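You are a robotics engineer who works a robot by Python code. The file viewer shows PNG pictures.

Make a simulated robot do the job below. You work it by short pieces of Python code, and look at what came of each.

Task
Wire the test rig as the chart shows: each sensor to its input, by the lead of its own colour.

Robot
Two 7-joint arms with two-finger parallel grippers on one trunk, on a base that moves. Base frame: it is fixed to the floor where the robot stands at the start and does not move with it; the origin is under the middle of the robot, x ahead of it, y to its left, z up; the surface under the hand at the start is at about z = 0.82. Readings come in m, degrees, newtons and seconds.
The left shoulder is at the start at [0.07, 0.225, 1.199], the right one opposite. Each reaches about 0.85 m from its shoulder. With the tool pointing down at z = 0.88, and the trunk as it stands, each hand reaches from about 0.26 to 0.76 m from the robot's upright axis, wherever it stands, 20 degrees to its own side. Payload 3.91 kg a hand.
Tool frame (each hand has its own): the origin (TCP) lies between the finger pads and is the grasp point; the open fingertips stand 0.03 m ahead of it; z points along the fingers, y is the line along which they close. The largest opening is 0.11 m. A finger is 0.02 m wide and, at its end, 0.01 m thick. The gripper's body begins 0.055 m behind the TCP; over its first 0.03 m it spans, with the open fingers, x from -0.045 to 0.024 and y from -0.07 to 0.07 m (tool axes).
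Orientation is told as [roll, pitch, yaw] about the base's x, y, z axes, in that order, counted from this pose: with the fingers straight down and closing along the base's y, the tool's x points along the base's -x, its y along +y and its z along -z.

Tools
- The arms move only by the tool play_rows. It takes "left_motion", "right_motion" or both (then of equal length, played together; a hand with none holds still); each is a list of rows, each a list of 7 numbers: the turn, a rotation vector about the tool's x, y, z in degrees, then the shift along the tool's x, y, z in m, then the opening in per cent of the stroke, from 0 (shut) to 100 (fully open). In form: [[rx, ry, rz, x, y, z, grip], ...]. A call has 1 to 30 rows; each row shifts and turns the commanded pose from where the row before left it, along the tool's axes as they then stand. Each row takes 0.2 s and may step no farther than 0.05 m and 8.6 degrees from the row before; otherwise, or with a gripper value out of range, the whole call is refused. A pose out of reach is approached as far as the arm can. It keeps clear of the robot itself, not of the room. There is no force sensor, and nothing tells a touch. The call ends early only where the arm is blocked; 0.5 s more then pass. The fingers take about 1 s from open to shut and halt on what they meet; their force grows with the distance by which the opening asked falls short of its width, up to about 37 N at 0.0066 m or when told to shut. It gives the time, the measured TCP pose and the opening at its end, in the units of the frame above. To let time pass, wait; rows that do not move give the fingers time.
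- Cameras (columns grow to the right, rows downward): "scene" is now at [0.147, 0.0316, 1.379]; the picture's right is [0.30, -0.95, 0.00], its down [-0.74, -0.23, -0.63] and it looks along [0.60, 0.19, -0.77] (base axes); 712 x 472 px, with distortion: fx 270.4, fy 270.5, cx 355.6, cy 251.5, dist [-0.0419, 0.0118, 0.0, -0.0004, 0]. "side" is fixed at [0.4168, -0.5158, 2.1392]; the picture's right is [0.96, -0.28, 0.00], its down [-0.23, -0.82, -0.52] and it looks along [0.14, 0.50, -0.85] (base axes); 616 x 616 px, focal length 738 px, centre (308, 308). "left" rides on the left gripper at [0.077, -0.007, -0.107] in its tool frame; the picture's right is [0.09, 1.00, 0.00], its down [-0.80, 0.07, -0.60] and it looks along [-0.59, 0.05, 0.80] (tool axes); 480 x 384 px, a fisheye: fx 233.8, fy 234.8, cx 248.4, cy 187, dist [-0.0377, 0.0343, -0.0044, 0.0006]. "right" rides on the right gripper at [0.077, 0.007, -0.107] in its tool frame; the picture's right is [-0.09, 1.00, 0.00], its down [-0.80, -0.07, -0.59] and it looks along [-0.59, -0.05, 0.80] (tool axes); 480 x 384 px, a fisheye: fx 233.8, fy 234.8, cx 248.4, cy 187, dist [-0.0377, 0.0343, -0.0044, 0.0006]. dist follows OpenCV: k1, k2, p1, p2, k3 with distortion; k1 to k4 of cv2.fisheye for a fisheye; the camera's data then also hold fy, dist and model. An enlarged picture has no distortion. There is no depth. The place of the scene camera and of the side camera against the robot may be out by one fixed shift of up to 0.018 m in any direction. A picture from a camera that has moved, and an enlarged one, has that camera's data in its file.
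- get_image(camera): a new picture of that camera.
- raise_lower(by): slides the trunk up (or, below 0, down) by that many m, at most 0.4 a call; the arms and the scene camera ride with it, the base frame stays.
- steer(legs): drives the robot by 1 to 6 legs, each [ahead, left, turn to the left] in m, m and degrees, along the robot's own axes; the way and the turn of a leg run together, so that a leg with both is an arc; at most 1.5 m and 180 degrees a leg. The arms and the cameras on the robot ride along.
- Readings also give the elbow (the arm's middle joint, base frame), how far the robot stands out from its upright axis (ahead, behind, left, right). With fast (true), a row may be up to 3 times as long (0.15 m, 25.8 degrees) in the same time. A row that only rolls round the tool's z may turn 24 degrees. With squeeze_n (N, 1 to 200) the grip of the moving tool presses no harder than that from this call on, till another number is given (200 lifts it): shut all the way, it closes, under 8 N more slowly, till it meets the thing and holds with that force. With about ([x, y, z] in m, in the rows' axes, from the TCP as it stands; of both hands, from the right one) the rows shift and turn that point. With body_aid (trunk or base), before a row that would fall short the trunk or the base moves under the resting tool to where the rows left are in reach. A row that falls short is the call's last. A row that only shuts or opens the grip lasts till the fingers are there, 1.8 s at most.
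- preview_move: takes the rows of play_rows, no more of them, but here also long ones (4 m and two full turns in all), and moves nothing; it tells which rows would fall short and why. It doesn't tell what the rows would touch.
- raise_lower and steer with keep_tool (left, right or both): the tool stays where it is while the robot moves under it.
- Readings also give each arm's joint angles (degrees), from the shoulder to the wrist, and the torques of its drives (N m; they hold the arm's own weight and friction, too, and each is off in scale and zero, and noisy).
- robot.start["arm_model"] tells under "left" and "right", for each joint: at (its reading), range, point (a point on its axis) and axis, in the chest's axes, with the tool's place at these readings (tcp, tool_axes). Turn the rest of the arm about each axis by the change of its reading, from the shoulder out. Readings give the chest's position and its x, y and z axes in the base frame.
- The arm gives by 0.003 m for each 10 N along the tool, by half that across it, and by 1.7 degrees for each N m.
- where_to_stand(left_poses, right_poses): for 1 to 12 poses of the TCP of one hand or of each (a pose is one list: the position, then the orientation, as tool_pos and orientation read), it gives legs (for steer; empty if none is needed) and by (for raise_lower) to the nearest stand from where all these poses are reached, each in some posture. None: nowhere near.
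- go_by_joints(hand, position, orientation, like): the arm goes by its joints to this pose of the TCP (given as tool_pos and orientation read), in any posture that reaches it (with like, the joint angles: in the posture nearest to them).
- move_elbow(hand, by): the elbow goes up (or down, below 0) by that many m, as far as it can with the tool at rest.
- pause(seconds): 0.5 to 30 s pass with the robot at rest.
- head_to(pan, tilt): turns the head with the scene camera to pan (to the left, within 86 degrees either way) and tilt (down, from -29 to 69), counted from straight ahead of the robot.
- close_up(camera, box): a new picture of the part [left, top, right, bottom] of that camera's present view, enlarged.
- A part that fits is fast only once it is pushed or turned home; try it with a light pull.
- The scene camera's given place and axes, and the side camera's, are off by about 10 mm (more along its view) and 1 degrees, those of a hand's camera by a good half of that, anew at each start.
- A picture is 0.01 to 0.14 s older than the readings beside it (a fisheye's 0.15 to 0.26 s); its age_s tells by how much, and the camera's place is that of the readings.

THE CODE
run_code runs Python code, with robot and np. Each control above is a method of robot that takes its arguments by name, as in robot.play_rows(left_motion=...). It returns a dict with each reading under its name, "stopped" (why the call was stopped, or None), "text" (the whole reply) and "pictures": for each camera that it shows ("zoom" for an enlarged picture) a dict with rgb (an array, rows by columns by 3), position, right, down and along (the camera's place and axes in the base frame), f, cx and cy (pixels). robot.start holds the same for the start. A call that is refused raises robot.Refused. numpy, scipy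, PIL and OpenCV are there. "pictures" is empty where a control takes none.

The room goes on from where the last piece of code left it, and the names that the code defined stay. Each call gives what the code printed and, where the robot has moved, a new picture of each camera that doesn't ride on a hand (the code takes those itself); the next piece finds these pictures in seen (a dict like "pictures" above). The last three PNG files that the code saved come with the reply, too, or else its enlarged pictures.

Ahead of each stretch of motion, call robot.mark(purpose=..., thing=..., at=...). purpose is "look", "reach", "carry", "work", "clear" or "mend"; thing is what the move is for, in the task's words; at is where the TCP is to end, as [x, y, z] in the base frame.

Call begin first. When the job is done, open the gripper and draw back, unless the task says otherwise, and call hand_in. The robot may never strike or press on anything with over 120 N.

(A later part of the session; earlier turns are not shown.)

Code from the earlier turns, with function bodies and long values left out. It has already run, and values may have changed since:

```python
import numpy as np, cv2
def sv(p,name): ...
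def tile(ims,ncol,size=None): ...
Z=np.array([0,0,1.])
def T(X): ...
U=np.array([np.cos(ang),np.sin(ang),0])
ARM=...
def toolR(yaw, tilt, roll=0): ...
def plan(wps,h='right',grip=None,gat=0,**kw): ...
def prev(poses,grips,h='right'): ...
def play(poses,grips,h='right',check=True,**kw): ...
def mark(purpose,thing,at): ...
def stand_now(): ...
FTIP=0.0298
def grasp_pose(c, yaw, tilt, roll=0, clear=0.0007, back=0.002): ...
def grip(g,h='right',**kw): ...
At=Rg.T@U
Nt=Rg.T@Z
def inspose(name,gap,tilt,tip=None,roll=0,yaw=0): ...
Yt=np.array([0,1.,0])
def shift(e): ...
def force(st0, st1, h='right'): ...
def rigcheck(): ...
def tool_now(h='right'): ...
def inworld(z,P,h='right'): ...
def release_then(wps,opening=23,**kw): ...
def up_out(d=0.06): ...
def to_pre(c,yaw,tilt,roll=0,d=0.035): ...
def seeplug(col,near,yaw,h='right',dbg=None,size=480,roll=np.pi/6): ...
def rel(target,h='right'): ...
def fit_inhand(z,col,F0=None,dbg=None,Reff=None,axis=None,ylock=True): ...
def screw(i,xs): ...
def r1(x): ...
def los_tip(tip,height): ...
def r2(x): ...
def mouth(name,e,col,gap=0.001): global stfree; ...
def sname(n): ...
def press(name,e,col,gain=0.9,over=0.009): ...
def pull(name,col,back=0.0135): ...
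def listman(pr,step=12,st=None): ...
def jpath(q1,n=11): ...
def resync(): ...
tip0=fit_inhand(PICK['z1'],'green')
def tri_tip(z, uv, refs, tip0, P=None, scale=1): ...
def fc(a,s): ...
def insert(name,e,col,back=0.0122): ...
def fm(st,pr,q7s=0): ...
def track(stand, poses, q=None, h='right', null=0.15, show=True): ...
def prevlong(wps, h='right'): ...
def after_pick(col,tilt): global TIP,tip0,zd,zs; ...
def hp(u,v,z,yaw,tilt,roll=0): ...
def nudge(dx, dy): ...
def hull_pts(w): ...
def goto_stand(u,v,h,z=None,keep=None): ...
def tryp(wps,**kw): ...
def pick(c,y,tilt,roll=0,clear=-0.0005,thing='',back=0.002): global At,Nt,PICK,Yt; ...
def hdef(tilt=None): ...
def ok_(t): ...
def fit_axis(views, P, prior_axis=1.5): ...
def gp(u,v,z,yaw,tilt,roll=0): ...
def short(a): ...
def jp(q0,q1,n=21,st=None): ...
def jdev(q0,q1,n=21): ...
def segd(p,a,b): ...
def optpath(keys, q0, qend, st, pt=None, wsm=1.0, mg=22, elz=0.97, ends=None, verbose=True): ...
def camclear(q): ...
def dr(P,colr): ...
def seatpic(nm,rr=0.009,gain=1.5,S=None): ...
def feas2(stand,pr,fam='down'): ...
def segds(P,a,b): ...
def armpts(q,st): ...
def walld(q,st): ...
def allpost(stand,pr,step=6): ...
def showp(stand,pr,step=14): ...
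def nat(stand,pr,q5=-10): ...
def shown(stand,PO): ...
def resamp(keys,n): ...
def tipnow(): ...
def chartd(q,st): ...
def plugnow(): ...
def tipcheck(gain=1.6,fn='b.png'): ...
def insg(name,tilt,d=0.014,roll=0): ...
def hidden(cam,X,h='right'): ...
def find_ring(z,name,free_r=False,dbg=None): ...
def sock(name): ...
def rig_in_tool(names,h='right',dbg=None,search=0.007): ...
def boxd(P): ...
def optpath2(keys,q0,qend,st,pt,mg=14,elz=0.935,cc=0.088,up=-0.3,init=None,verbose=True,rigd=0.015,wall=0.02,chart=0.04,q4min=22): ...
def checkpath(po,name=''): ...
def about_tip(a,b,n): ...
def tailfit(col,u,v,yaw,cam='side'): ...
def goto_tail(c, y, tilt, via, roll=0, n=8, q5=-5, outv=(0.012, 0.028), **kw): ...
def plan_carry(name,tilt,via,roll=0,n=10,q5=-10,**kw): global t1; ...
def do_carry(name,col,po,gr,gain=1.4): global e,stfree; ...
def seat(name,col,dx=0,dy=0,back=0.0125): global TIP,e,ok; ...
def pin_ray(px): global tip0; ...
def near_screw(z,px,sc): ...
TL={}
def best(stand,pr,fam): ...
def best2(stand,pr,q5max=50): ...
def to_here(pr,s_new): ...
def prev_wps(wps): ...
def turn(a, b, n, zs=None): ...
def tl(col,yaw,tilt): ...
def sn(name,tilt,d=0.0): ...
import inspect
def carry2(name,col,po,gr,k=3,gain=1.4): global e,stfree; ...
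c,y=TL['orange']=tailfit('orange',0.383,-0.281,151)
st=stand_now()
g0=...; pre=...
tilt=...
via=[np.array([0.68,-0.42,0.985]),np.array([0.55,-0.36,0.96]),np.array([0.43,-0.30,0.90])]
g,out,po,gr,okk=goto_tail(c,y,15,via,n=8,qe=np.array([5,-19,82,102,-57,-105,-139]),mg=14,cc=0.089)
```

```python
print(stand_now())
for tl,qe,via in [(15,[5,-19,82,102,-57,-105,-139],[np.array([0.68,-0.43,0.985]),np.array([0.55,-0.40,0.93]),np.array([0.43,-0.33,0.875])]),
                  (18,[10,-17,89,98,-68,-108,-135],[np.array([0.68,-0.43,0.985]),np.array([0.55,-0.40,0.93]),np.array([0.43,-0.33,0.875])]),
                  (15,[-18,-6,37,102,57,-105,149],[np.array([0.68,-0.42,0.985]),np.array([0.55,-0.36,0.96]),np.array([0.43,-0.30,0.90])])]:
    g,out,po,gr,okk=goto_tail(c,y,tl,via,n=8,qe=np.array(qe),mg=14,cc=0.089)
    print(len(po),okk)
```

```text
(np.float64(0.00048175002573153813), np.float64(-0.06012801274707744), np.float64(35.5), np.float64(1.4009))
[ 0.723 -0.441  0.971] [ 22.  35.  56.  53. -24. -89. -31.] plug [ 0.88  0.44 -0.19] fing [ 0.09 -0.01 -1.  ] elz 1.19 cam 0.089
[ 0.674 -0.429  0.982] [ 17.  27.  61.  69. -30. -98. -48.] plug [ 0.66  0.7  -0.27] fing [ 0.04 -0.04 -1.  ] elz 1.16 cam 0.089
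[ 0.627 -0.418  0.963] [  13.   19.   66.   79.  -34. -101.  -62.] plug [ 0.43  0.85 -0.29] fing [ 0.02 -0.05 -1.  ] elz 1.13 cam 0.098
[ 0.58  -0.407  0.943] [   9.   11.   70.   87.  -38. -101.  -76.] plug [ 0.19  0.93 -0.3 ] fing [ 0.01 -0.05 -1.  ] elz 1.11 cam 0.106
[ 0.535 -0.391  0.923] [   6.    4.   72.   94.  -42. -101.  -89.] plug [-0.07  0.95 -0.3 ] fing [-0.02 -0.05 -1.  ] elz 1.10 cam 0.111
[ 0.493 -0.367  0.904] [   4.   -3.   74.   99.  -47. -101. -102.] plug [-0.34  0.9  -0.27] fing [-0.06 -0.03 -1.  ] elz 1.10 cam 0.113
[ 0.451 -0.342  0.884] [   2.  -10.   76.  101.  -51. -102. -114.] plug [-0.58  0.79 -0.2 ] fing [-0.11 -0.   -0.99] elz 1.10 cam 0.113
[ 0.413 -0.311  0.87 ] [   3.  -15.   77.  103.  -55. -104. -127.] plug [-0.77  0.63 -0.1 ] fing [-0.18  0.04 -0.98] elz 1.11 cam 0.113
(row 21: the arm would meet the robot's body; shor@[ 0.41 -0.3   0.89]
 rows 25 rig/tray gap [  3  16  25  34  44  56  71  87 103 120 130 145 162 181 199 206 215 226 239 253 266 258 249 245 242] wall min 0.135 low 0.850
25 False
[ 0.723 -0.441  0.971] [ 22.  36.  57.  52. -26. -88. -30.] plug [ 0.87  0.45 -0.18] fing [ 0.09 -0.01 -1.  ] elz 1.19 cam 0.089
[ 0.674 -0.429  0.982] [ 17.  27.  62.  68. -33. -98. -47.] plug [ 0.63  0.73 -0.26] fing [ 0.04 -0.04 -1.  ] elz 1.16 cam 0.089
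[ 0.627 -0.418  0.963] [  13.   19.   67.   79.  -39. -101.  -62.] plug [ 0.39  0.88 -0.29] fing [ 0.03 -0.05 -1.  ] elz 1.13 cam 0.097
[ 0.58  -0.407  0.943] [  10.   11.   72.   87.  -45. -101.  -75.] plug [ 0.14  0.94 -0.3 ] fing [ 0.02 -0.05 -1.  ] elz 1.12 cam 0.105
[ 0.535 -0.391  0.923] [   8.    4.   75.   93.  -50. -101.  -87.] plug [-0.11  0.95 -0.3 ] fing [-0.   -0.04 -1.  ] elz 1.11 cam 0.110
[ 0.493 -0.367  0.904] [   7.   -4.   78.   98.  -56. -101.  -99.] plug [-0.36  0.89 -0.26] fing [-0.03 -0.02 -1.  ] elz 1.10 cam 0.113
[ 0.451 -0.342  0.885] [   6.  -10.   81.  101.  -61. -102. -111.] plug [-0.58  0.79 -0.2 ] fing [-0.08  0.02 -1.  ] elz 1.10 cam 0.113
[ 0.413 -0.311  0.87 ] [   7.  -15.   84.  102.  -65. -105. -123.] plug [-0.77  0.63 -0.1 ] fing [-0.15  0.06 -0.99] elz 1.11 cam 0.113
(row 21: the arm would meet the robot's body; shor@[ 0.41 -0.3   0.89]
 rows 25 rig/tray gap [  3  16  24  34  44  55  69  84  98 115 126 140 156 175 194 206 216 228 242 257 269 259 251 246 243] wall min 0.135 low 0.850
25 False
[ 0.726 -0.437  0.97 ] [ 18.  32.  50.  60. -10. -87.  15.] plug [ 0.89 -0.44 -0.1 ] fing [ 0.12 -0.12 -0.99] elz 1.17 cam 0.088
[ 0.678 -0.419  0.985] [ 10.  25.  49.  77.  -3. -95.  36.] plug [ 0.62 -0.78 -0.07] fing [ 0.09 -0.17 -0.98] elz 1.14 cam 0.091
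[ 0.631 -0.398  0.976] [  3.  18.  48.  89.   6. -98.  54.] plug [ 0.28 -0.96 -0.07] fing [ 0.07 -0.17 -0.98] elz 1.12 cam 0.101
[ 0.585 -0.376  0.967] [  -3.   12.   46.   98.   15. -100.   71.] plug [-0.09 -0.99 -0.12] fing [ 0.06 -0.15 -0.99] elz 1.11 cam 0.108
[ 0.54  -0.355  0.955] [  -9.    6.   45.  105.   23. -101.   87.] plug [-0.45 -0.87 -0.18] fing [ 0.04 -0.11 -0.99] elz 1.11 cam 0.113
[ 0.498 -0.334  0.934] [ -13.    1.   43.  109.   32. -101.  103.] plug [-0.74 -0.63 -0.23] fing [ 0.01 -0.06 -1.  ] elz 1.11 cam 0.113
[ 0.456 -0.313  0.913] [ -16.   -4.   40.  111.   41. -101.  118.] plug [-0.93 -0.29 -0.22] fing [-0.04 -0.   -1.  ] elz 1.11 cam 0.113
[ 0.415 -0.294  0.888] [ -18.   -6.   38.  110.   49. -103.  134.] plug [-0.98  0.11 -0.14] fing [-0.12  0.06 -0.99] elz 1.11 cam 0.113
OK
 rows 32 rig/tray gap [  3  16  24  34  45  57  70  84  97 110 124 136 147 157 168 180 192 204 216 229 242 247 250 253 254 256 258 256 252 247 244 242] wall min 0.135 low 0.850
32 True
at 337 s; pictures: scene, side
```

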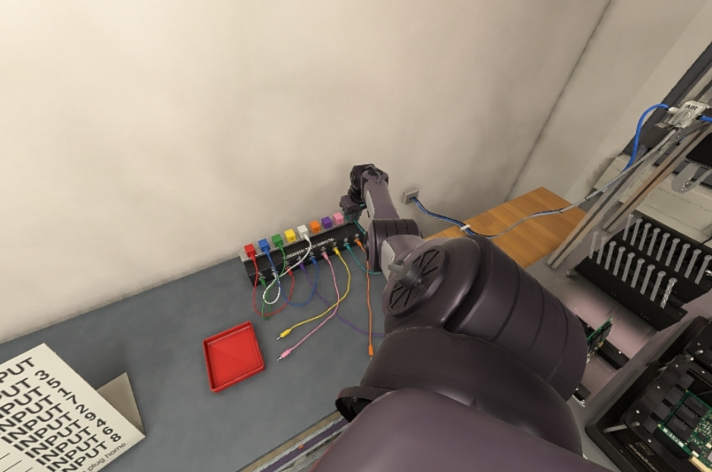

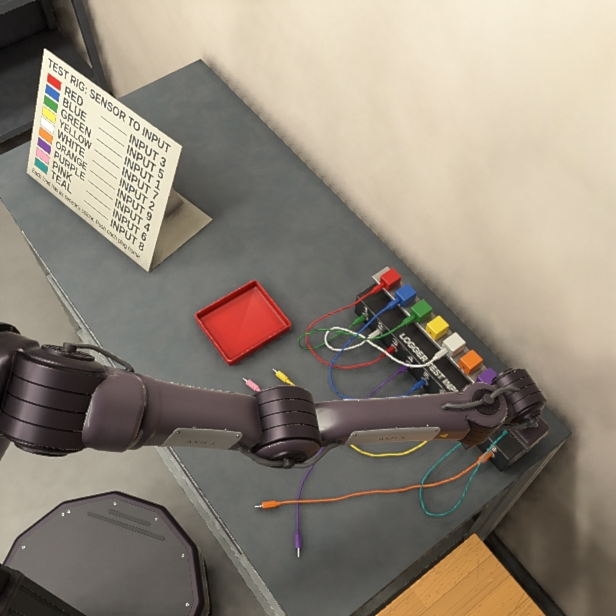

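```python
src=inspect.getsource(goto_tail).replace("po,gr=plan(path,rad=0.02,grip=23);","po,gr=plan(path,rad=0.02,grip=23); po,gr=(po,gr) if len(po)<=30 else plan(path,rad=0.02,grip=23,w=8.2);")
exec(src)
g,out,po,gr,okk=goto_tail(c,y,15,via,n=8,qe=np.array([-18,-6,37,102,57,-105,149]),mg=14,cc=0.089,verbose=False)
print(len(po),okk)
assert okk and len(po)<=30
print(prev(po,gr,'right')[:200])
mark('clear','teal plug in sensor 9',out[0]); grip(23)
mark('reach','orange lead, loose end',g[0]); r=play(po,gr); print(r['stopped'])
dbg=[]; c,y=seeplug('orange',c,y,dbg=dbg); sv(tile(dbg,len(dbg)),'a.png')
```

```text
OK
 rows 30 rig/tray gap [  3  16  25  36  48  61  75  90 104 118 133 144 156 167 180 193 206 219 232 246 248 252 253 255 258 257 253 247 244 242] wall min 0.135 low 0.850
30 True
every row is in reach
t 338.5 tcp [ 0.7709 -0.4511  0.9582] grip 0.0256 read-cmd [-1.2  1.6  1.4] cam-cmd [-1.9  2.1 -0.6] rot [-0.12  0.29  0.01]
  q [29.6, 43.0, 50.2, 29.3, -16.2, -65.5, -11.4] el [ 0.4  -0.31  1.23] chest z 1.4017 tq [9.72, 14.96, -0.04, 8.03, -0.02, 0.33, -0.04]
["right joints allow a turn about the tool's z of: [30.0, -70.0]"]
t 345.0 tcp [ 0.3906 -0.2829  0.8844] grip 0.0256 read-cmd [-1.2  2.4  2.5] cam-cmd [0.  3.2 2.6] rot [-0.23 -0.05 -0.18]
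  q [-18.3, -2.6, 33.6, 100.8, 65.3, -107.0, 144.6] el [ 0.12 -0.25  1.11] chest z 1.4006 tq [1.45, 4.08, 1.47, 8.04, 0.09, -0.23, 0.01]
None
plug [ 0.3837 -0.2814  0.8263] yaw 150.5 fit 0.26 off [ 0.4 -0.8  0. ]
at 345 s; pictures: scene, side, a.png
```

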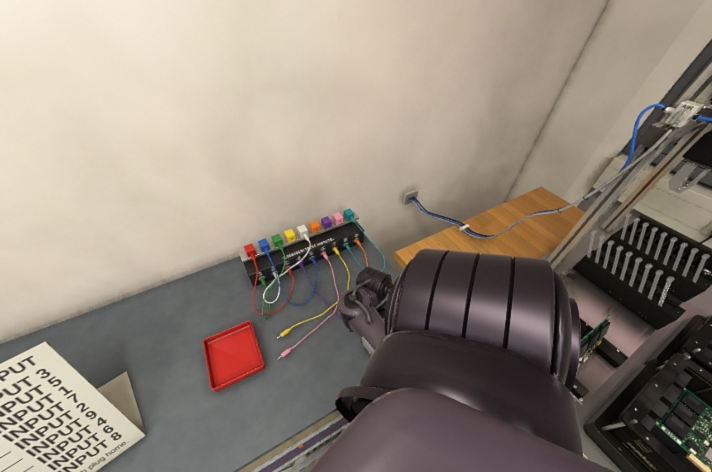

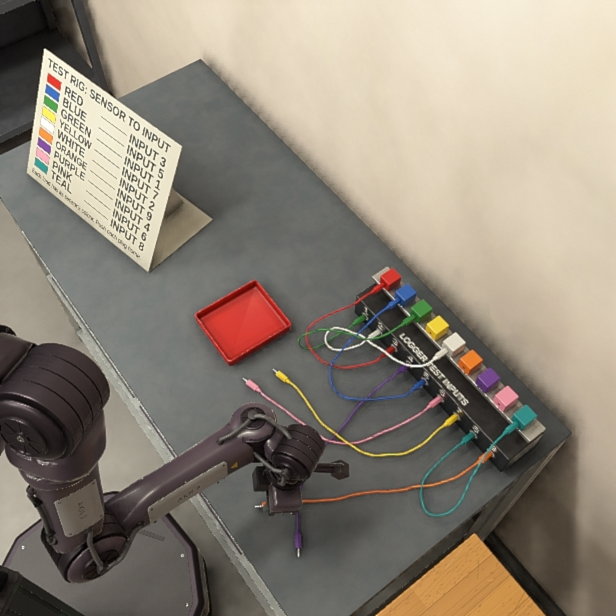

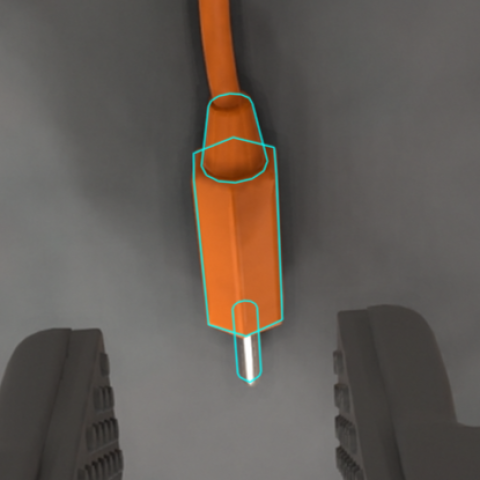

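```python
pick(c,y,15,0,clear=-0.0011,thing='orange lead, loose end',back=0.002)
after_pick('orange',15); print('hdef',hdef())
```

```text
["right joints allow a turn about the tool's z of: [40.0, -50.0]"]
t 346.2 tcp [ 0.3918 -0.2867  0.8519] grip 0.0256 read-cmd [-1.   2.3  3.7] cam-cmd [-0.9  3.6  2.3] rot [-0.26 -0.03  0.2 ]
  q [-11.8, -6.5, 40.2, 93.5, 65.2, -99.6, 137.6] el [ 0.14 -0.21  1.1 ] chest z 1.401 tq [2.29, 2.84, 0.74, 6.23, 0.1, 0.12, -0.04]
t 347.1 tcp [ 0.3917 -0.2866  0.8519] grip 0.0106 read-cmd [-1.   2.4  3.7] cam-cmd [-0.9  3.8  2.3] rot [-0.27 -0.06  0.2 ]
  q [-11.9, -6.5, 40.1, 93.5, 65.2, -99.6, 137.6] el [ 0.13 -0.21  1.1 ] chest z 1.4009 tq [1.84, 3.51, 0.12, 6.76, 0.13, 0.07, 0.04]
in hand: ahead 31.27 side -0.34 height -0.19 roll 11 rms 0.039
ahead 0.02629139762631981
hdef 0.003901164256019829
at 347 s; pictures: scene, side, a.png, b.png
```

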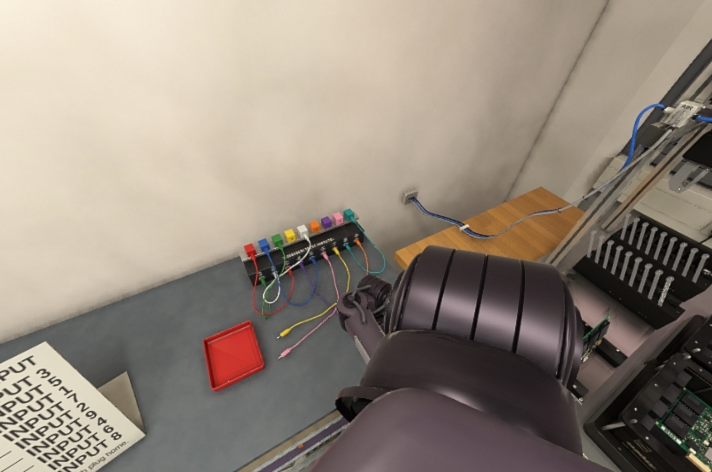

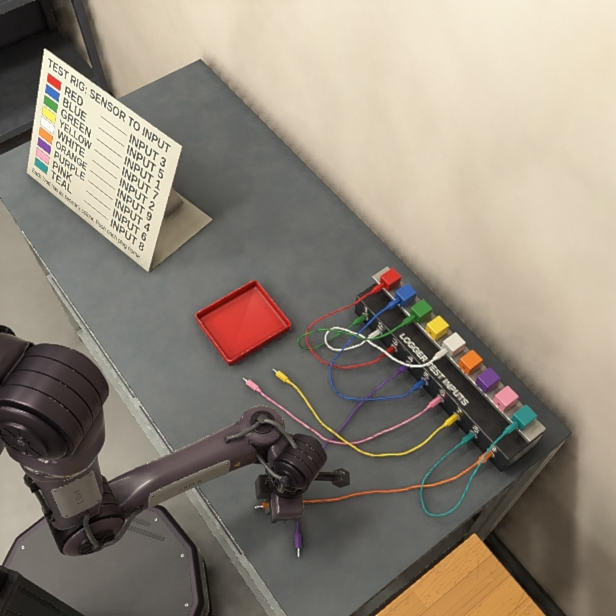

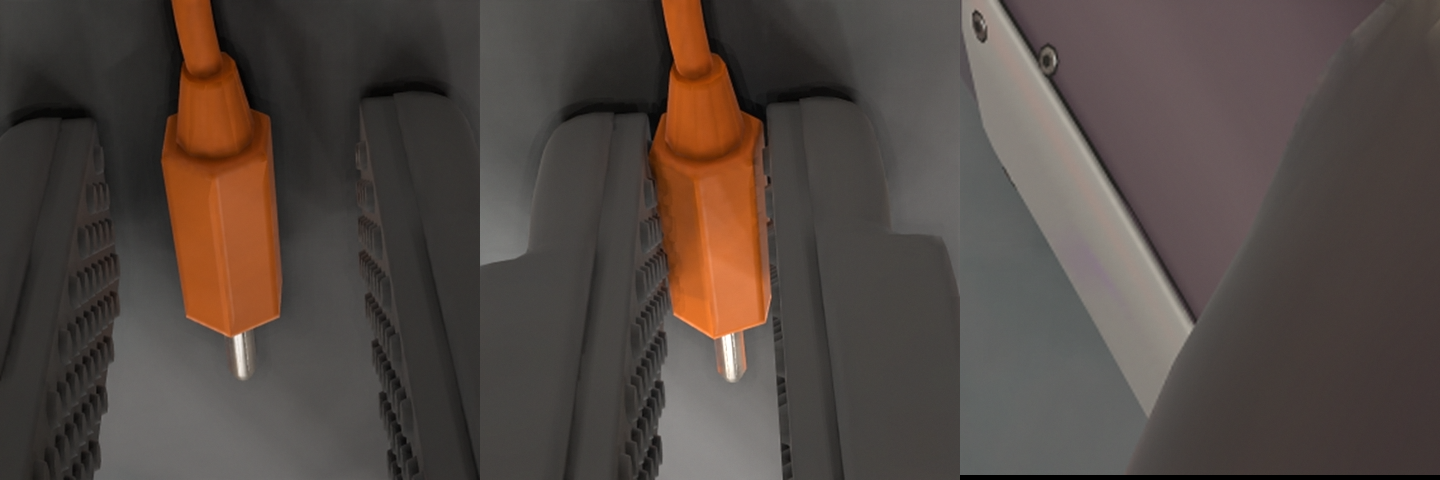

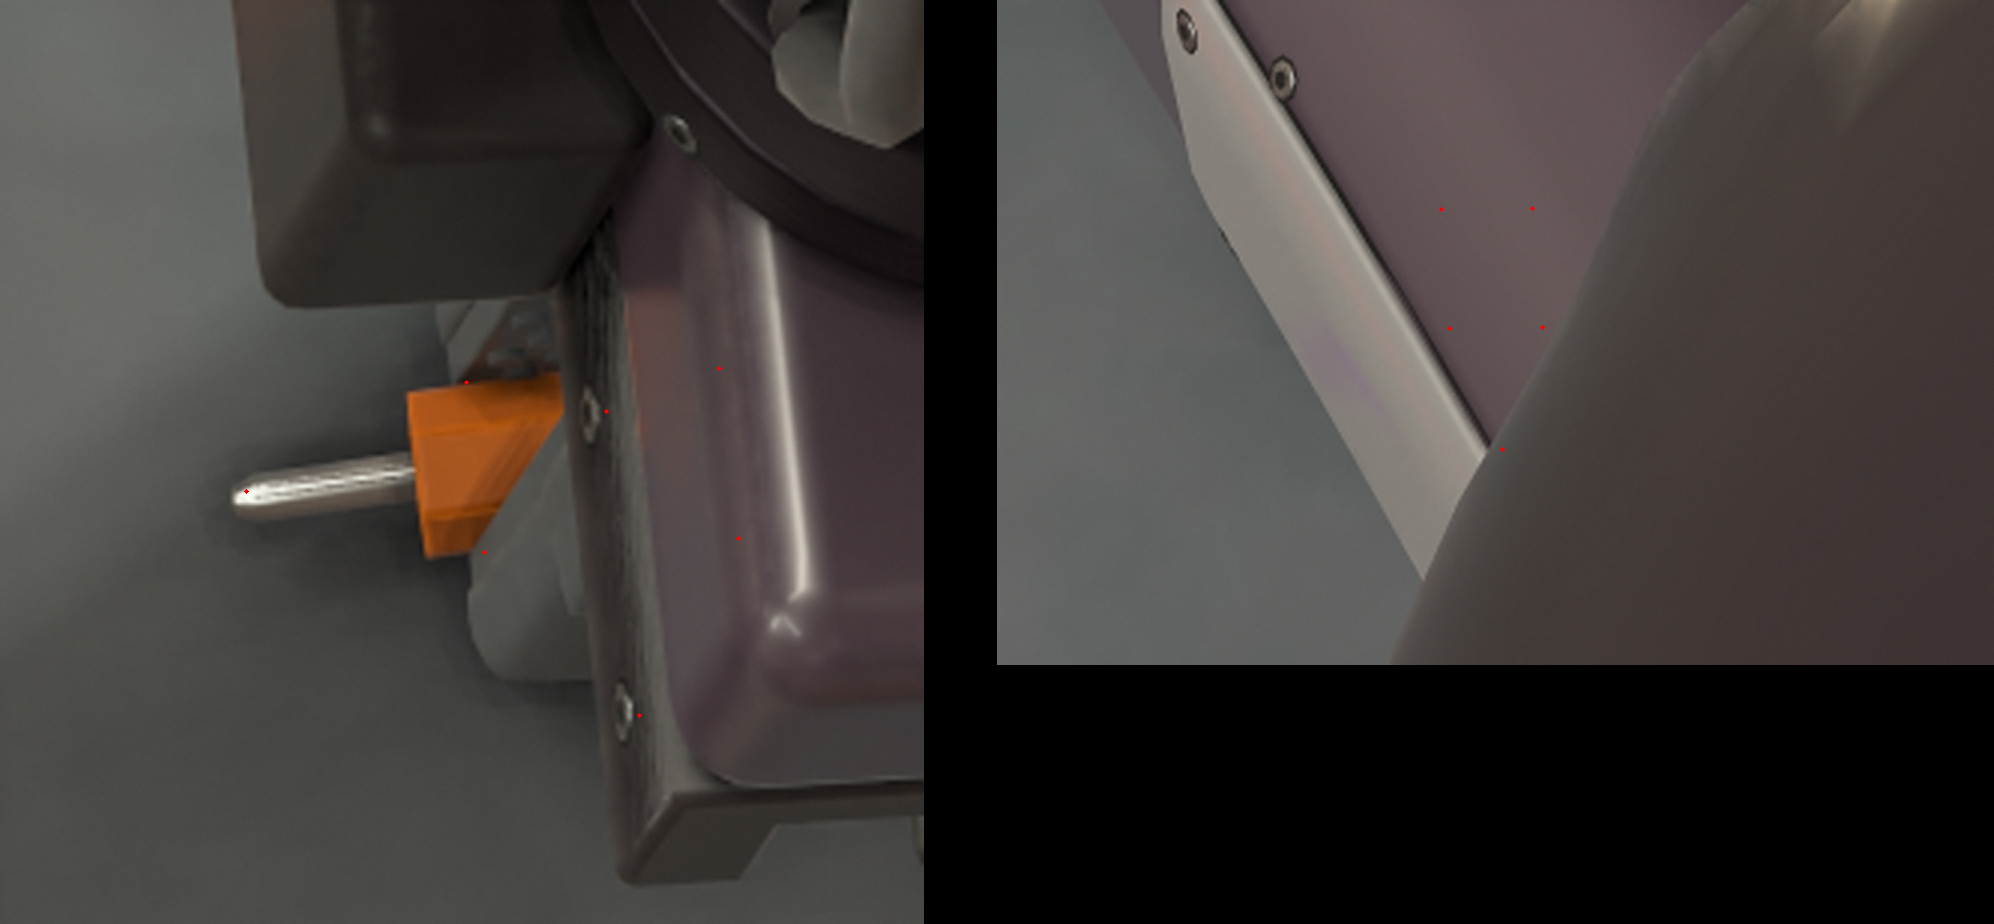

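```python
pin_ray((251,378)); TIP=los_tip(tip0,0.0033); d=TIP-[0,0,FTIP]; print('ahead,side,height',d@At,d@Yt,d@Nt)
src=inspect.getsource(plan_carry).replace("po,gr=plan(path,v=0.038,rad=0.02);","po,gr=plan(path,v=0.038,rad=0.02,w=8.0);"); exec(src)
po,gr,okk=plan_carry('S6',15,[np.array([0.425,-0.305,0.875]),np.array([0.52,-0.36,0.94]),np.array([0.62,-0.365,0.968]),np.array([0.70,-0.33,0.958])],n=10,cc=0.089,mg=14,q5=0)
print(len(po),okk,[T(p[0]).round(3) for p in po[:5]])
```

```text
was [250.  375.9]
ahead,side,height 0.027430128915481865 -6.138026787874464e-05 0.003300000000000002
[ 0.413 -0.299  0.864] [ -17.   -1.   34.  101.   54. -103.  125.] plug [-1.   -0.04 -0.06] fing [-0.2   0.02 -0.98] elz 1.11 cam 0.113
[ 0.442 -0.315  0.887] [ -19.    5.   30.  103.   44. -102.  111.] plug [-0.86 -0.51 -0.07] fing [-0.16 -0.11 -0.98] elz 1.11 cam 0.113
[ 0.473 -0.333  0.907] [ -19.    8.   31.  104.   38. -101.   98.] plug [-0.62 -0.79 -0.05] fing [-0.1  -0.18 -0.98] elz 1.12 cam 0.113
[ 0.503 -0.35   0.928] [ -17.   11.   33.  104.   33. -101.   85.] plug [-0.37 -0.93 -0.04] fing [-0.05 -0.22 -0.98] elz 1.12 cam 0.112
[ 0.537 -0.361  0.945] [-14.  12.  36. 103.  28. -99.  71.] plug [-0.12 -0.99 -0.03] fing [ 0.02 -0.23 -0.97] elz 1.11 cam 0.109
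[ 0.576 -0.363  0.956] [ -9.  13.  38. 100.  24. -96.  58.] plug [ 0.14 -0.99 -0.02] fing [ 0.08 -0.23 -0.97] elz 1.11 cam 0.104
[ 0.615 -0.365  0.966] [ -3.  14.  40.  96.  19. -93.  44.] plug [ 0.39 -0.92 -0.01] fing [ 0.15 -0.21 -0.97] elz 1.11 cam 0.098
[ 0.652 -0.351  0.964] [  3.  15.  41.  90.  15. -90.  31.] plug [ 0.63 -0.78 -0.01] fing [ 0.19 -0.17 -0.97] elz 1.12 cam 0.092
[ 0.689 -0.335  0.959] [ 10.  16.  42.  83.  10. -87.  16.] plug [ 0.82 -0.57 -0.01] fing [ 0.22 -0.12 -0.97] elz 1.12 cam 0.089
[ 0.725 -0.321  0.948] [ 17.  17.  44.  73.   6. -83.   1.] plug [ 0.95 -0.3  -0.02] fing [ 0.23 -0.06 -0.97] elz 1.14 cam 0.090
OK
 rows 32 rig/tray gap [238 241 245 244 241 237 235 235 236 238 240 232 225 218 212 198 182 166 150 134 120 106  91  76  61  49  39  34  27  18  18  18] wall min 0.151 low 0.829
32 True [array([ 0.394, -0.289,  0.861]), array([ 0.398, -0.291,  0.868]), array([ 0.403, -0.293,  0.874]), array([ 0.41 , -0.295,  0.88 ]), array([ 0.417, -0.298,  0.886])]
at 347 s; pictures: scene, side
```

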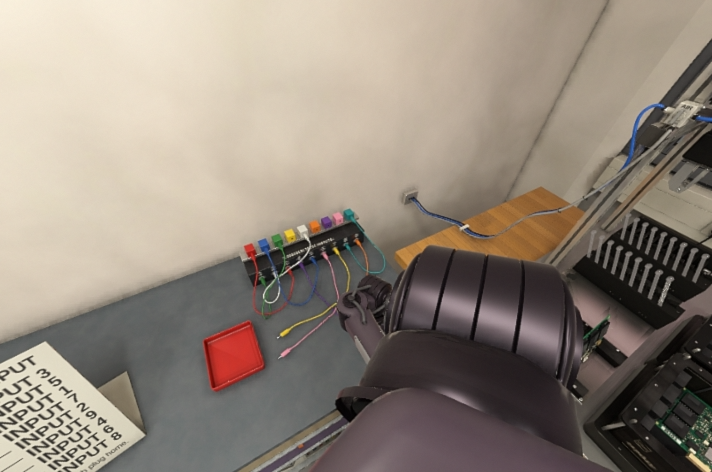

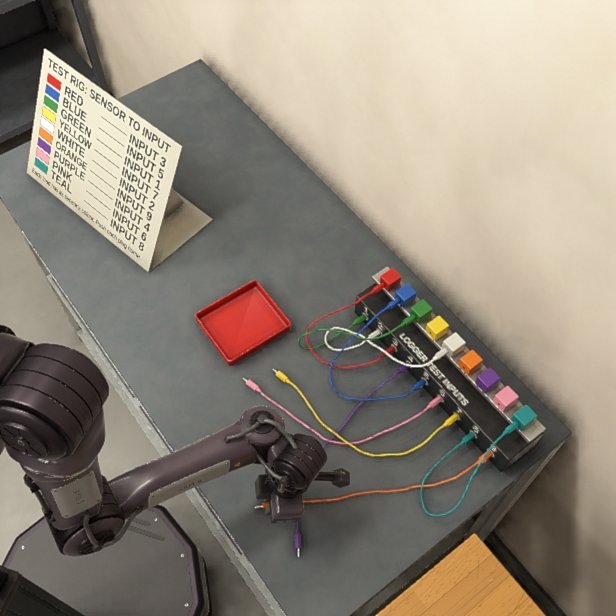

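```python
carry2('S6','orange',po,gr,k=4)
```

```text
["right joints allow a turn about the tool's z of: [50.0, -100.0]"]
t 348.4 tcp [ 0.4093 -0.2935  0.8813] grip 0.0106 read-cmd [-0.7  1.9  1.4] cam-cmd [-0.4  3.5  1.5] rot [ 0.   -0.05  0.02]
  q [-16.7, -2.0, 34.4, 99.4, 58.6, -103.3, 130.9] el [ 0.12 -0.25  1.11] chest z 1.4012 tq [1.3, 4.32, 1.31, 7.97, 0.2, -0.14, 0.03]
["right joints allow a turn about the tool's z of: [330.0, -260.0]"]
t 354.9 tcp [ 0.7514 -0.3163  0.9569] grip 0.0106 read-cmd [-0.9 -0.9 -1. ] cam-cmd [-2.3  0.9 -1.3] rot [ 0.02  0.2  -0.16]
  q [20.4, 24.5, 45.0, 59.9, -22.3, -75.7, 7.9] el [ 0.35 -0.26  1.15] chest z 1.4004 tq [10.35, 10.52, 0.88, 8.65, -0.02, 0.33, -0.05]
camclear 0.09848532953407062
seen ['R1', 'R2', 'R3', 'R4', 'R5', 'S4', 'S6', 'S7', 'S8'] res mrad [0.14 0.12 0.1  0.1  0.2  0.24 0.1  0.11 0.15] dp [0.1 2.7 1.1] dr [0.06 0.07 0.02]
S6 tip-socket (in,left,up) mm [-10.61   2.67  -0.15] axis yaw -0.05 pitch -0.17 seen-cmd [-1.54  2.67 -0.05]
at 355 s; pictures: scene, side, a.png, b.png
```

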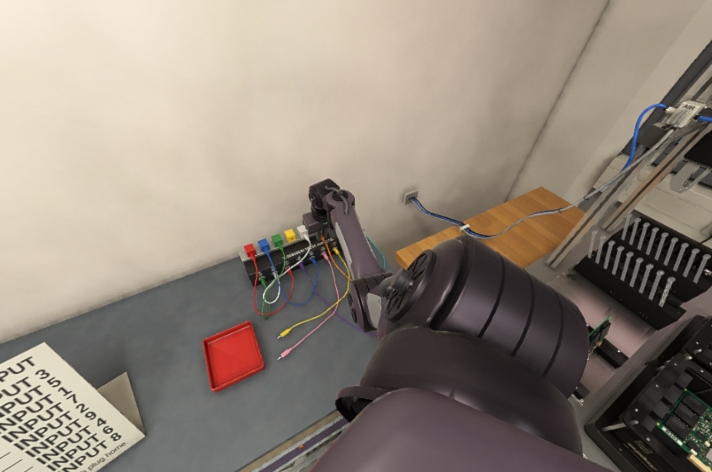

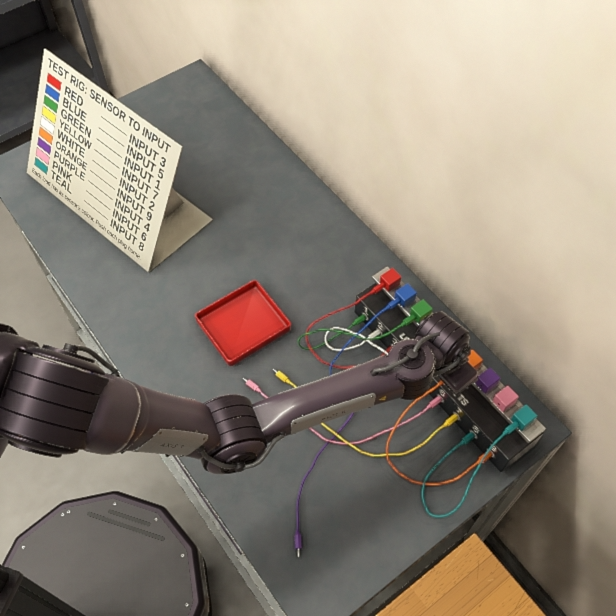

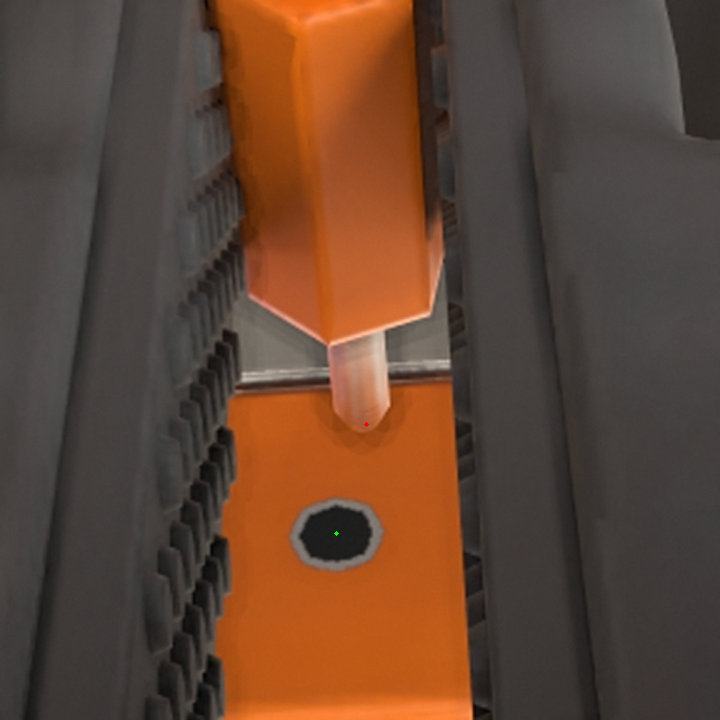

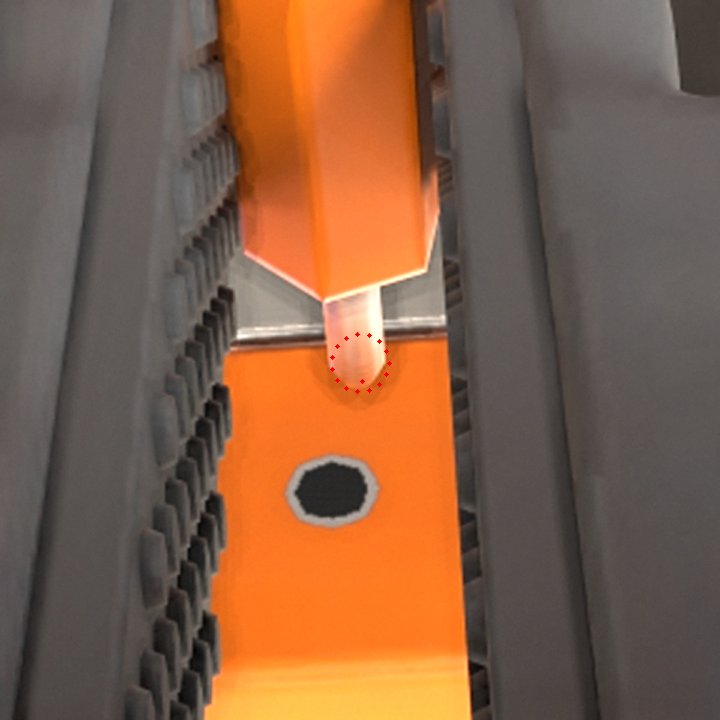

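```python
seat('S6','orange',-4,-1,back=0.0127)
```

```text
S6 tip-socket (in,left,up) mm [-10.67   2.43  -0.21] axis yaw -0.05 pitch -0.17 seen-cmd [-1.54  2.67 -0.05]
["right joints allow a turn about the tool's z of: [330.0, -260.0]"]
t 355.8 tcp [ 0.7618 -0.318   0.9575] grip 0.0106 read-cmd [-0.2 -0.2 -0.6] cam-cmd [-0.9  1.1  0. ] rot [ 0.01  0.17 -0.06]
  q [22.4, 26.5, 43.8, 56.0, -21.6, -74.5, 7.4] el [ 0.36 -0.26  1.17] chest z 1.4004 tq [11.32, 11.04, 0.84, 9.08, -0.05, 0.31, -0.08]
seen ['R3', 'R5', 'R6', 'R8', 'S4', 'S7', 'S8'] res mrad [0.27 0.49 0.07 0.38 0.3  0.13 0.03] dp [-1.2  1.5  0.2] dr [0.11 0.04 0.  ]
S6 tip-socket (in,left,up) mm [-1.24 -0.68 -0.05] axis yaw -0.01 pitch -0.17 seen-cmd [-1.78  1.95 -0.09]
["right joints allow a turn about the tool's z of: [330.0, -270.0]"]
t 356.9 tcp [ 0.768  -0.317   0.9569] grip 0.0106 read-cmd [-1.2  0.1 -1.2] cam-cmd [-2.7  1.6  0. ] rot [ 0.03  0.66 -0.25]
  q [23.9, 27.5, 42.4, 53.3, -20.8, -73.9, 7.2] el [ 0.37 -0.26  1.17] chest z 1.4003 tq [14.0, 11.63, 0.77, 11.12, 0.01, 0.94, -0.04]
S6 tip-socket (in,left,up) mm [ 4.42 -0.11 -0.73] axis yaw -0.10 pitch -0.46 seen-cmd [-3.22  1.97 -0.65]
force [2.  1.1 3.7]
["right joints allow a turn about the tool's z of: [320.0, -310.0]"]
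t 358.2 tcp [ 0.7776 -0.3153  0.9582] grip 0.0106 read-cmd [-8.6  1.8  0.1] cam-cmd [-9.7  2.7 -1.2] rot [-0.11  1.28 -0.07]
  q [27.7, 30.3, 39.4, 46.4, -19.1, -72.0, 6.4] el [ 0.39 -0.26  1.18] chest z 1.4013 tq [18.15, 14.96, 0.56, 12.6, 0.28, 3.8, -0.05]
S6 tip-socket (in,left,up) mm [15.27 -0.13 -0.94] axis yaw -0.07 pitch -1.27 seen-cmd [-9.01  1.99 -0.37]
force [16.9 -0.6 -1. ]
["right joints allow a turn about the tool's z of: [320.0, -310.0]"]
t 359.3 tcp [ 0.778  -0.3174  0.9564] grip 0.0106 read-cmd [ 4.4 -0.3 -1.7] cam-cmd [ 2.9  2.5 -0.9] rot [ 0.05 -0.18 -0.23]
  q [24.7, 28.2, 41.8, 52.1, -20.4, -72.6, 7.1] el [ 0.37 -0.26  1.17] chest z 1.4001 tq [9.34, 10.82, 1.38, 9.0, -0.16, -1.02, -0.04]
S6 tip-socket (in,left,up) mm [15.23 -0.15 -0.66] axis yaw -0.07 pitch 0.14 seen-cmd [ 3.01  1.94 -0.94]
force [-7.5 -0.3  3.6]
HOLDS
at 359 s; pictures: scene, side, a.png
```

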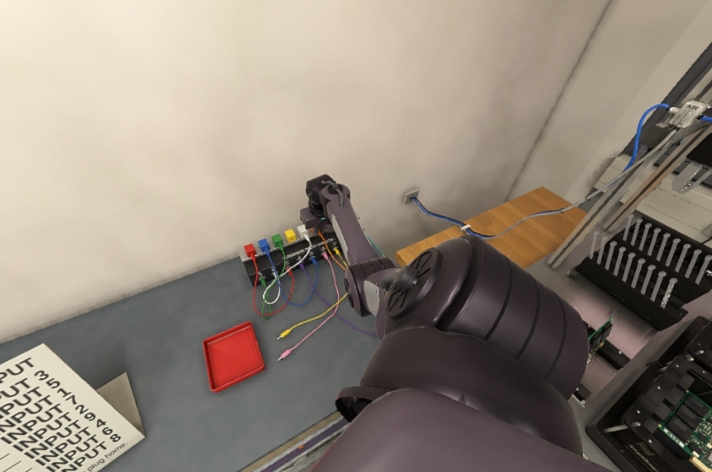

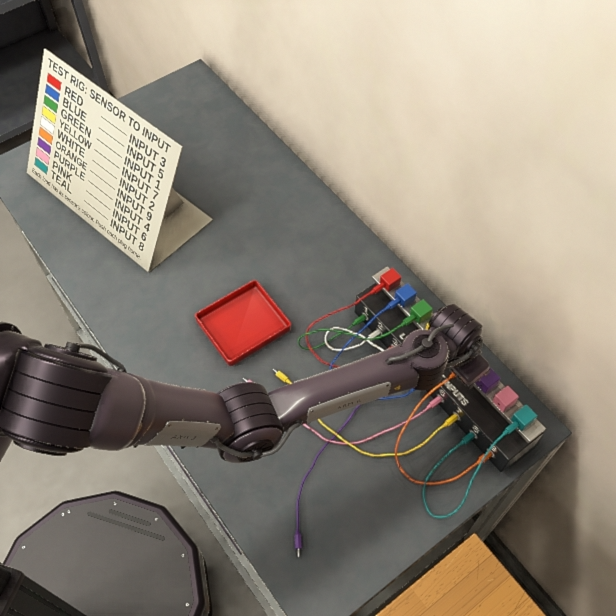

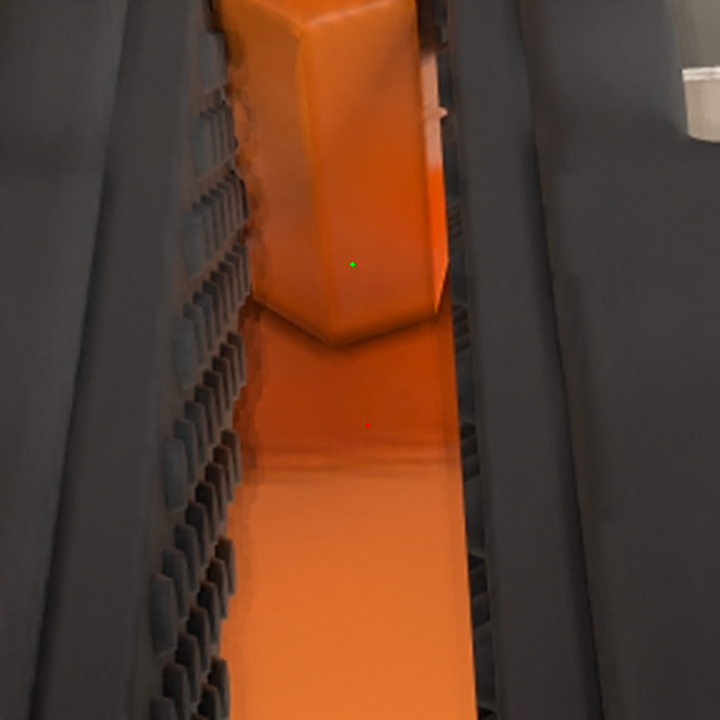

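```python
c,y=TL['yellow']=tailfit('yellow',0.550,-0.089,103)
st=stand_now(); tilt=15
for hgt in (0.03,0):
    g0=grasp_pose(c,y,tilt,0,clear=0); pre=(g0[0]+Z*hgt,g0[1]); print(hgt)
    for a in allpost(st,pre,8):
        if a[0]>8 and a[2][5]<-25 and a[2][1]<90: print(round(a[0]),a[2],a[3],round(camclear(np.radians(a[2])),3))
```

```text
yellow side [ 0.55   -0.0892  0.8263] yaw 103.3 fit 0.30
0.03
9 [  15   -9   33   79   65  -89 -163] [ 0.24 -0.12  1.12] 0.113
13 [  13  -10   32   81   57  -90 -155] [ 0.24 -0.12  1.11] 0.113
13 [  11  -10   33   83   48  -90 -147] [ 0.23 -0.13  1.11] 0.113
12 [  10  -11   34   85   39  -90 -139] [ 0.22 -0.13  1.11] 0.113
12 [   9  -11   35   86   30  -90 -131] [ 0.21 -0.13  1.11] 0.113
11 [   8  -12   36   87   20  -90 -123] [ 0.21 -0.13  1.11] 0.113
11 [   8  -12   38   88   10  -90 -115] [ 0.21 -0.13  1.11] 0.113
11 [   8  -12   40   88    0  -90 -107] [ 0.21 -0.13  1.11] 0.113
11 [  8 -12  42  88 -10 -90 -99] [ 0.21 -0.13  1.11] 0.113
11 [  8 -12  44  87 -20 -90 -91] [ 0.21 -0.13  1.11] 0.113
12 [  9 -11  46  86 -29 -90 -83] [ 0.21 -0.14  1.11] 0.112
13 [  9 -10  47  85 -39 -90 -75] [ 0.22 -0.14  1.11] 0.11
14 [ 10  -9  49  83 -48 -90 -67] [ 0.23 -0.14  1.11] 0.107
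16 [ 11  -7  49  81 -57 -90 -59] [ 0.23 -0.15  1.11] 0.103
18 [ 11  -5  50  79 -65 -89 -51] [ 0.24 -0.15  1.11] 0.1
12 [ 12  -3  49  77 -72 -88 -43] [ 0.25 -0.16  1.11] 0.096
0
9 [  19  -13   42   75   58  -81 -163] [ 0.25 -0.1   1.13] 0.113
10 [  16  -13   40   76   51  -83 -155] [ 0.24 -0.1   1.12] 0.113
10 [  14  -13   39   78   43  -84 -147] [ 0.23 -0.11  1.12] 0.113
11 [  12  -12   39   80   35  -85 -139] [ 0.22 -0.12  1.12] 0.113
11 [  11  -12   39   81   26  -85 -131] [ 0.22 -0.12  1.11] 0.113
11 [  10  -12   40   81   17  -86 -123] [ 0.21 -0.13  1.11] 0.113
11 [   9  -12   41   82    8  -86 -115] [ 0.21 -0.13  1.11] 0.113
12 [   8  -11   42   82   -1  -86 -107] [ 0.21 -0.13  1.11] 0.113
12 [  8 -11  43  82 -10 -86 -99] [ 0.21 -0.14  1.11] 0.113
13 [  8 -10  43  81 -19 -85 -91] [ 0.21 -0.14  1.11] 0.113
15 [  8  -8  44  80 -28 -85 -83] [ 0.22 -0.15  1.11] 0.113
16 [  8  -7  45  79 -37 -84 -75] [ 0.22 -0.15  1.11] 0.112
18 [  8  -5  45  78 -45 -84 -67] [ 0.23 -0.16  1.11] 0.11
20 [  8  -3  44  76 -52 -82 -59] [ 0.24 -0.17  1.1 ] 0.108
23 [  8   0  42  74 -59 -80 -51] [ 0.24 -0.18  1.11] 0.106
19 [  8   3  40  72 -65 -77 -43] [ 0.25 -0.2   1.11] 0.105
14 [  7   7  36  71 -70 -73 -35] [ 0.26 -0.21  1.11] 0.105
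10 [  6  12  30  70 -74 -67 -27] [ 0.27 -0.23  1.11] 0.107
9 [  5  18  21  69 -75 -59 -19] [ 0.28 -0.26  1.12] 0.11
10 [  5  25  11  69 -74 -50 -11] [ 0.3  -0.29  1.13] 0.113
13 [  5  34  -1  70 -71 -39  -3] [ 0.32 -0.32  1.15] 0.113
17 [  8  42 -16  72 -67 -28   5] [ 0.35 -0.34  1.18] 0.113
9 [ 61 -14 108  72  68 -31 141] [ 0.37 -0.01  1.25] 0.113
at 359 s; pictures: 2391_zoom.png
```

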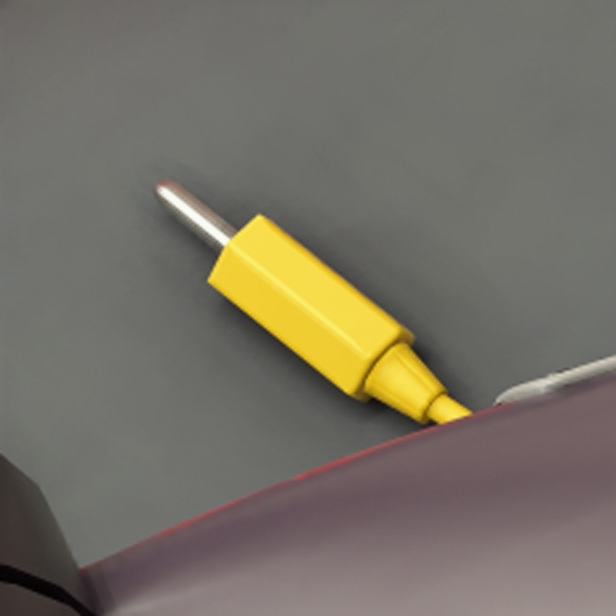

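```python
via=[np.array([0.69,-0.29,0.975]),np.array([0.60,-0.20,0.95]),np.array([0.555,-0.12,0.895])]
g,out,po,gr,okk=goto_tail(c,y,15,via,n=8,qe=np.array([11,-7,49,81,-57,-90,-59]),mg=18,cc=0.089)
print(len(po),okk, prev(po,gr,'right')[:200])
```

```text
[ 0.734 -0.304  0.965] [ 14.  20.  44.  77. -28. -83.  -3.] plug [ 0.94  0.34 -0.02] fing [ 0.28 -0.07 -0.96] elz 1.13 cam 0.090
[ 0.694 -0.291  0.974] [  6.  15.  45.  90. -34. -84. -13.] plug [ 0.82  0.58 -0.05] fing [ 0.33 -0.09 -0.94] elz 1.12 cam 0.089
[ 0.664 -0.264  0.968] [  4.  10.  45.  96. -39. -85. -22.] plug [ 0.66  0.74 -0.11] fing [ 0.32 -0.07 -0.95] elz 1.11 cam 0.089
[ 0.634 -0.234  0.96 ] [  2.   5.  45. 100. -43. -88. -29.] plug [ 0.49  0.86 -0.17] fing [ 0.28 -0.05 -0.96] elz 1.10 cam 0.089
[ 0.605 -0.205  0.951] [  2.   1.  44. 102. -47. -91. -36.] plug [ 0.3   0.93 -0.22] fing [ 0.23 -0.03 -0.97] elz 1.10 cam 0.089
[ 0.585 -0.174  0.932] [  3.  -2.  43. 101. -51. -93. -42.] plug [ 0.12  0.96 -0.23] fing [ 0.16  0.01 -0.99] elz 1.10 cam 0.091
[ 0.568 -0.143  0.911] [  5.  -5.  43.  97. -54. -94. -48.] plug [-0.05  0.98 -0.21] fing [ 0.09  0.06 -0.99] elz 1.10 cam 0.094
[ 0.554 -0.112  0.886] [  7.  -7.  44.  91. -56. -94. -54.] plug [-0.2   0.97 -0.14] fing [ 0.01  0.12 -0.99] elz 1.11 cam 0.097
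OK
 rows 19 rig/tray gap [  1  16  26  37  49  65  79  94 108 121 130 141 150 158 133 101  79  66  60] wall min 0.133 low 0.850
19 True every row is in reach
at 359 s; pictures: scene, side
```

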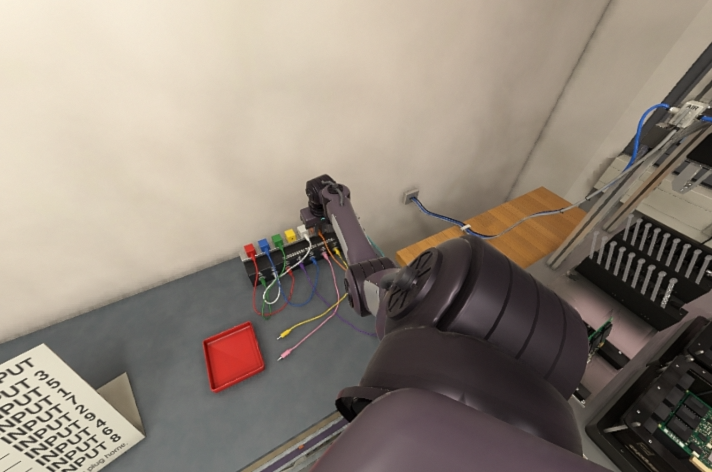

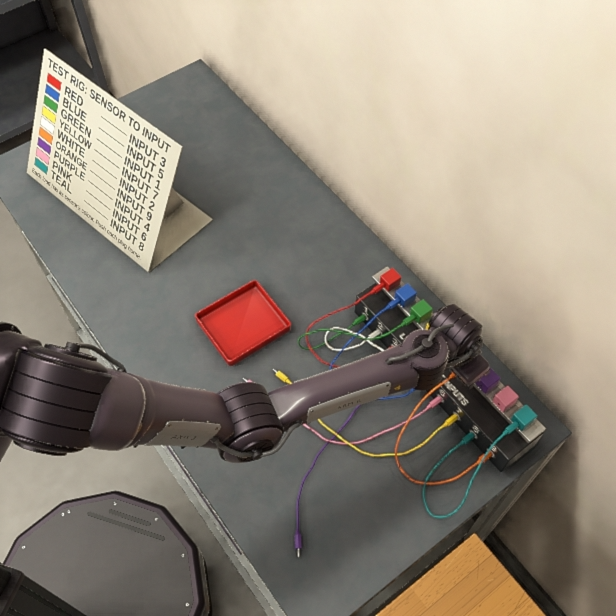

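```python
mark('clear','orange plug in sensor 6',out[0]); grip(23)
mark('reach','yellow lead, loose end',g[0]); r=play(po,gr); print(r['stopped'])
dbg=[]; c,y=seeplug('yellow',c,y,dbg=dbg); sv(tile(dbg,len(dbg)),'a.png')
```

```text
t 360.8 tcp [ 0.7714 -0.3164  0.9576] grip 0.0255 read-cmd [-2.1  0.7 -0.5] cam-cmd [-1.9  1.2  0.9] rot [ 0.08 -0.18 -0.19]
  q [24.4, 28.0, 42.0, 52.5, -20.5, -73.0, 7.1] el [ 0.37 -0.26  1.17] chest z 1.4006 tq [10.64, 11.02, 0.55, 8.99, 0.07, 0.24, -0.09]
["right joints allow a turn about the tool's z of: [110.0, -140.0]"]
t 365.5 tcp [ 0.5513 -0.0984  0.8832] grip 0.0255 read-cmd [-0.9  0.2  1.3] cam-cmd [-0.4  1.9  1.7] rot [-0.04  0.25  0.07]
  q [12.5, -3.9, 49.8, 77.4, -68.1, -88.5, -48.3] el [ 0.24 -0.16  1.11] chest z 1.4028 tq [9.35, 3.61, -1.19, 7.3, -0.22, 0.2, -0.05]
None
plug [ 0.5519 -0.0914  0.8263] yaw 104.0 fit 0.47 off [ 2.  -2.2  0. ]
at 366 s; pictures: scene, side, a.png
```

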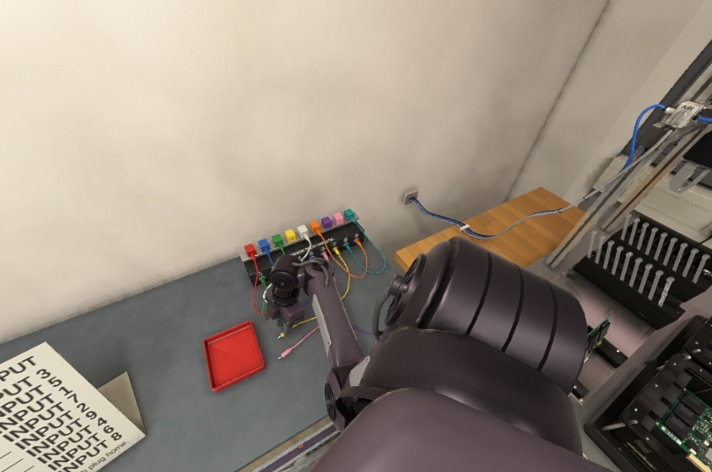

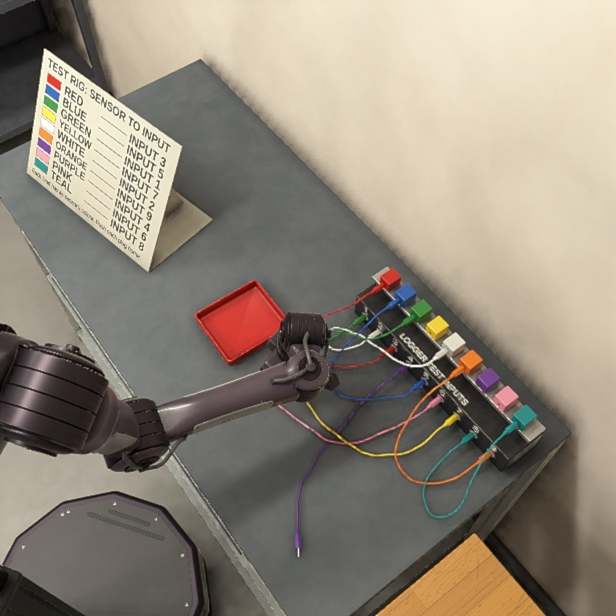

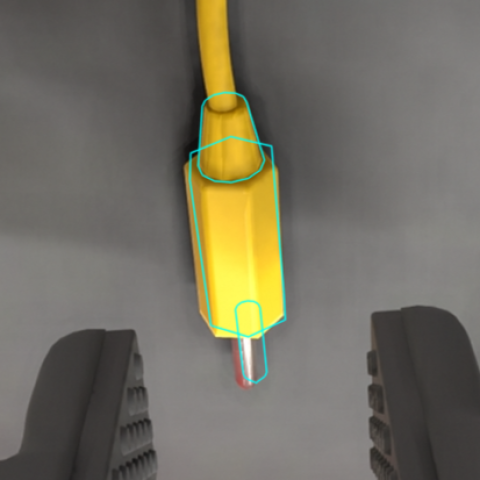

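```python
dbg=[]; c,y=seeplug('yellow',c,y,dbg=dbg,roll=0); sv(tile(dbg,len(dbg)),'a.png')
for tl in (10,12):
    g=grasp_pose(c,y,tl,0,clear=-0.0011); po,gr=plan([rel(g)],v=0.02,ein=1,eout=2); print(tl,len(po),prev(po,gr,'right')[:200])
```

```text
plug [ 0.5523 -0.091   0.8263] yaw 102.2 fit 0.10 off [0.4 0.4 0. ]
10 4 every row is in reach
12 4 every row is in reach
at 366 s; pictures: scene, side, a.png
```

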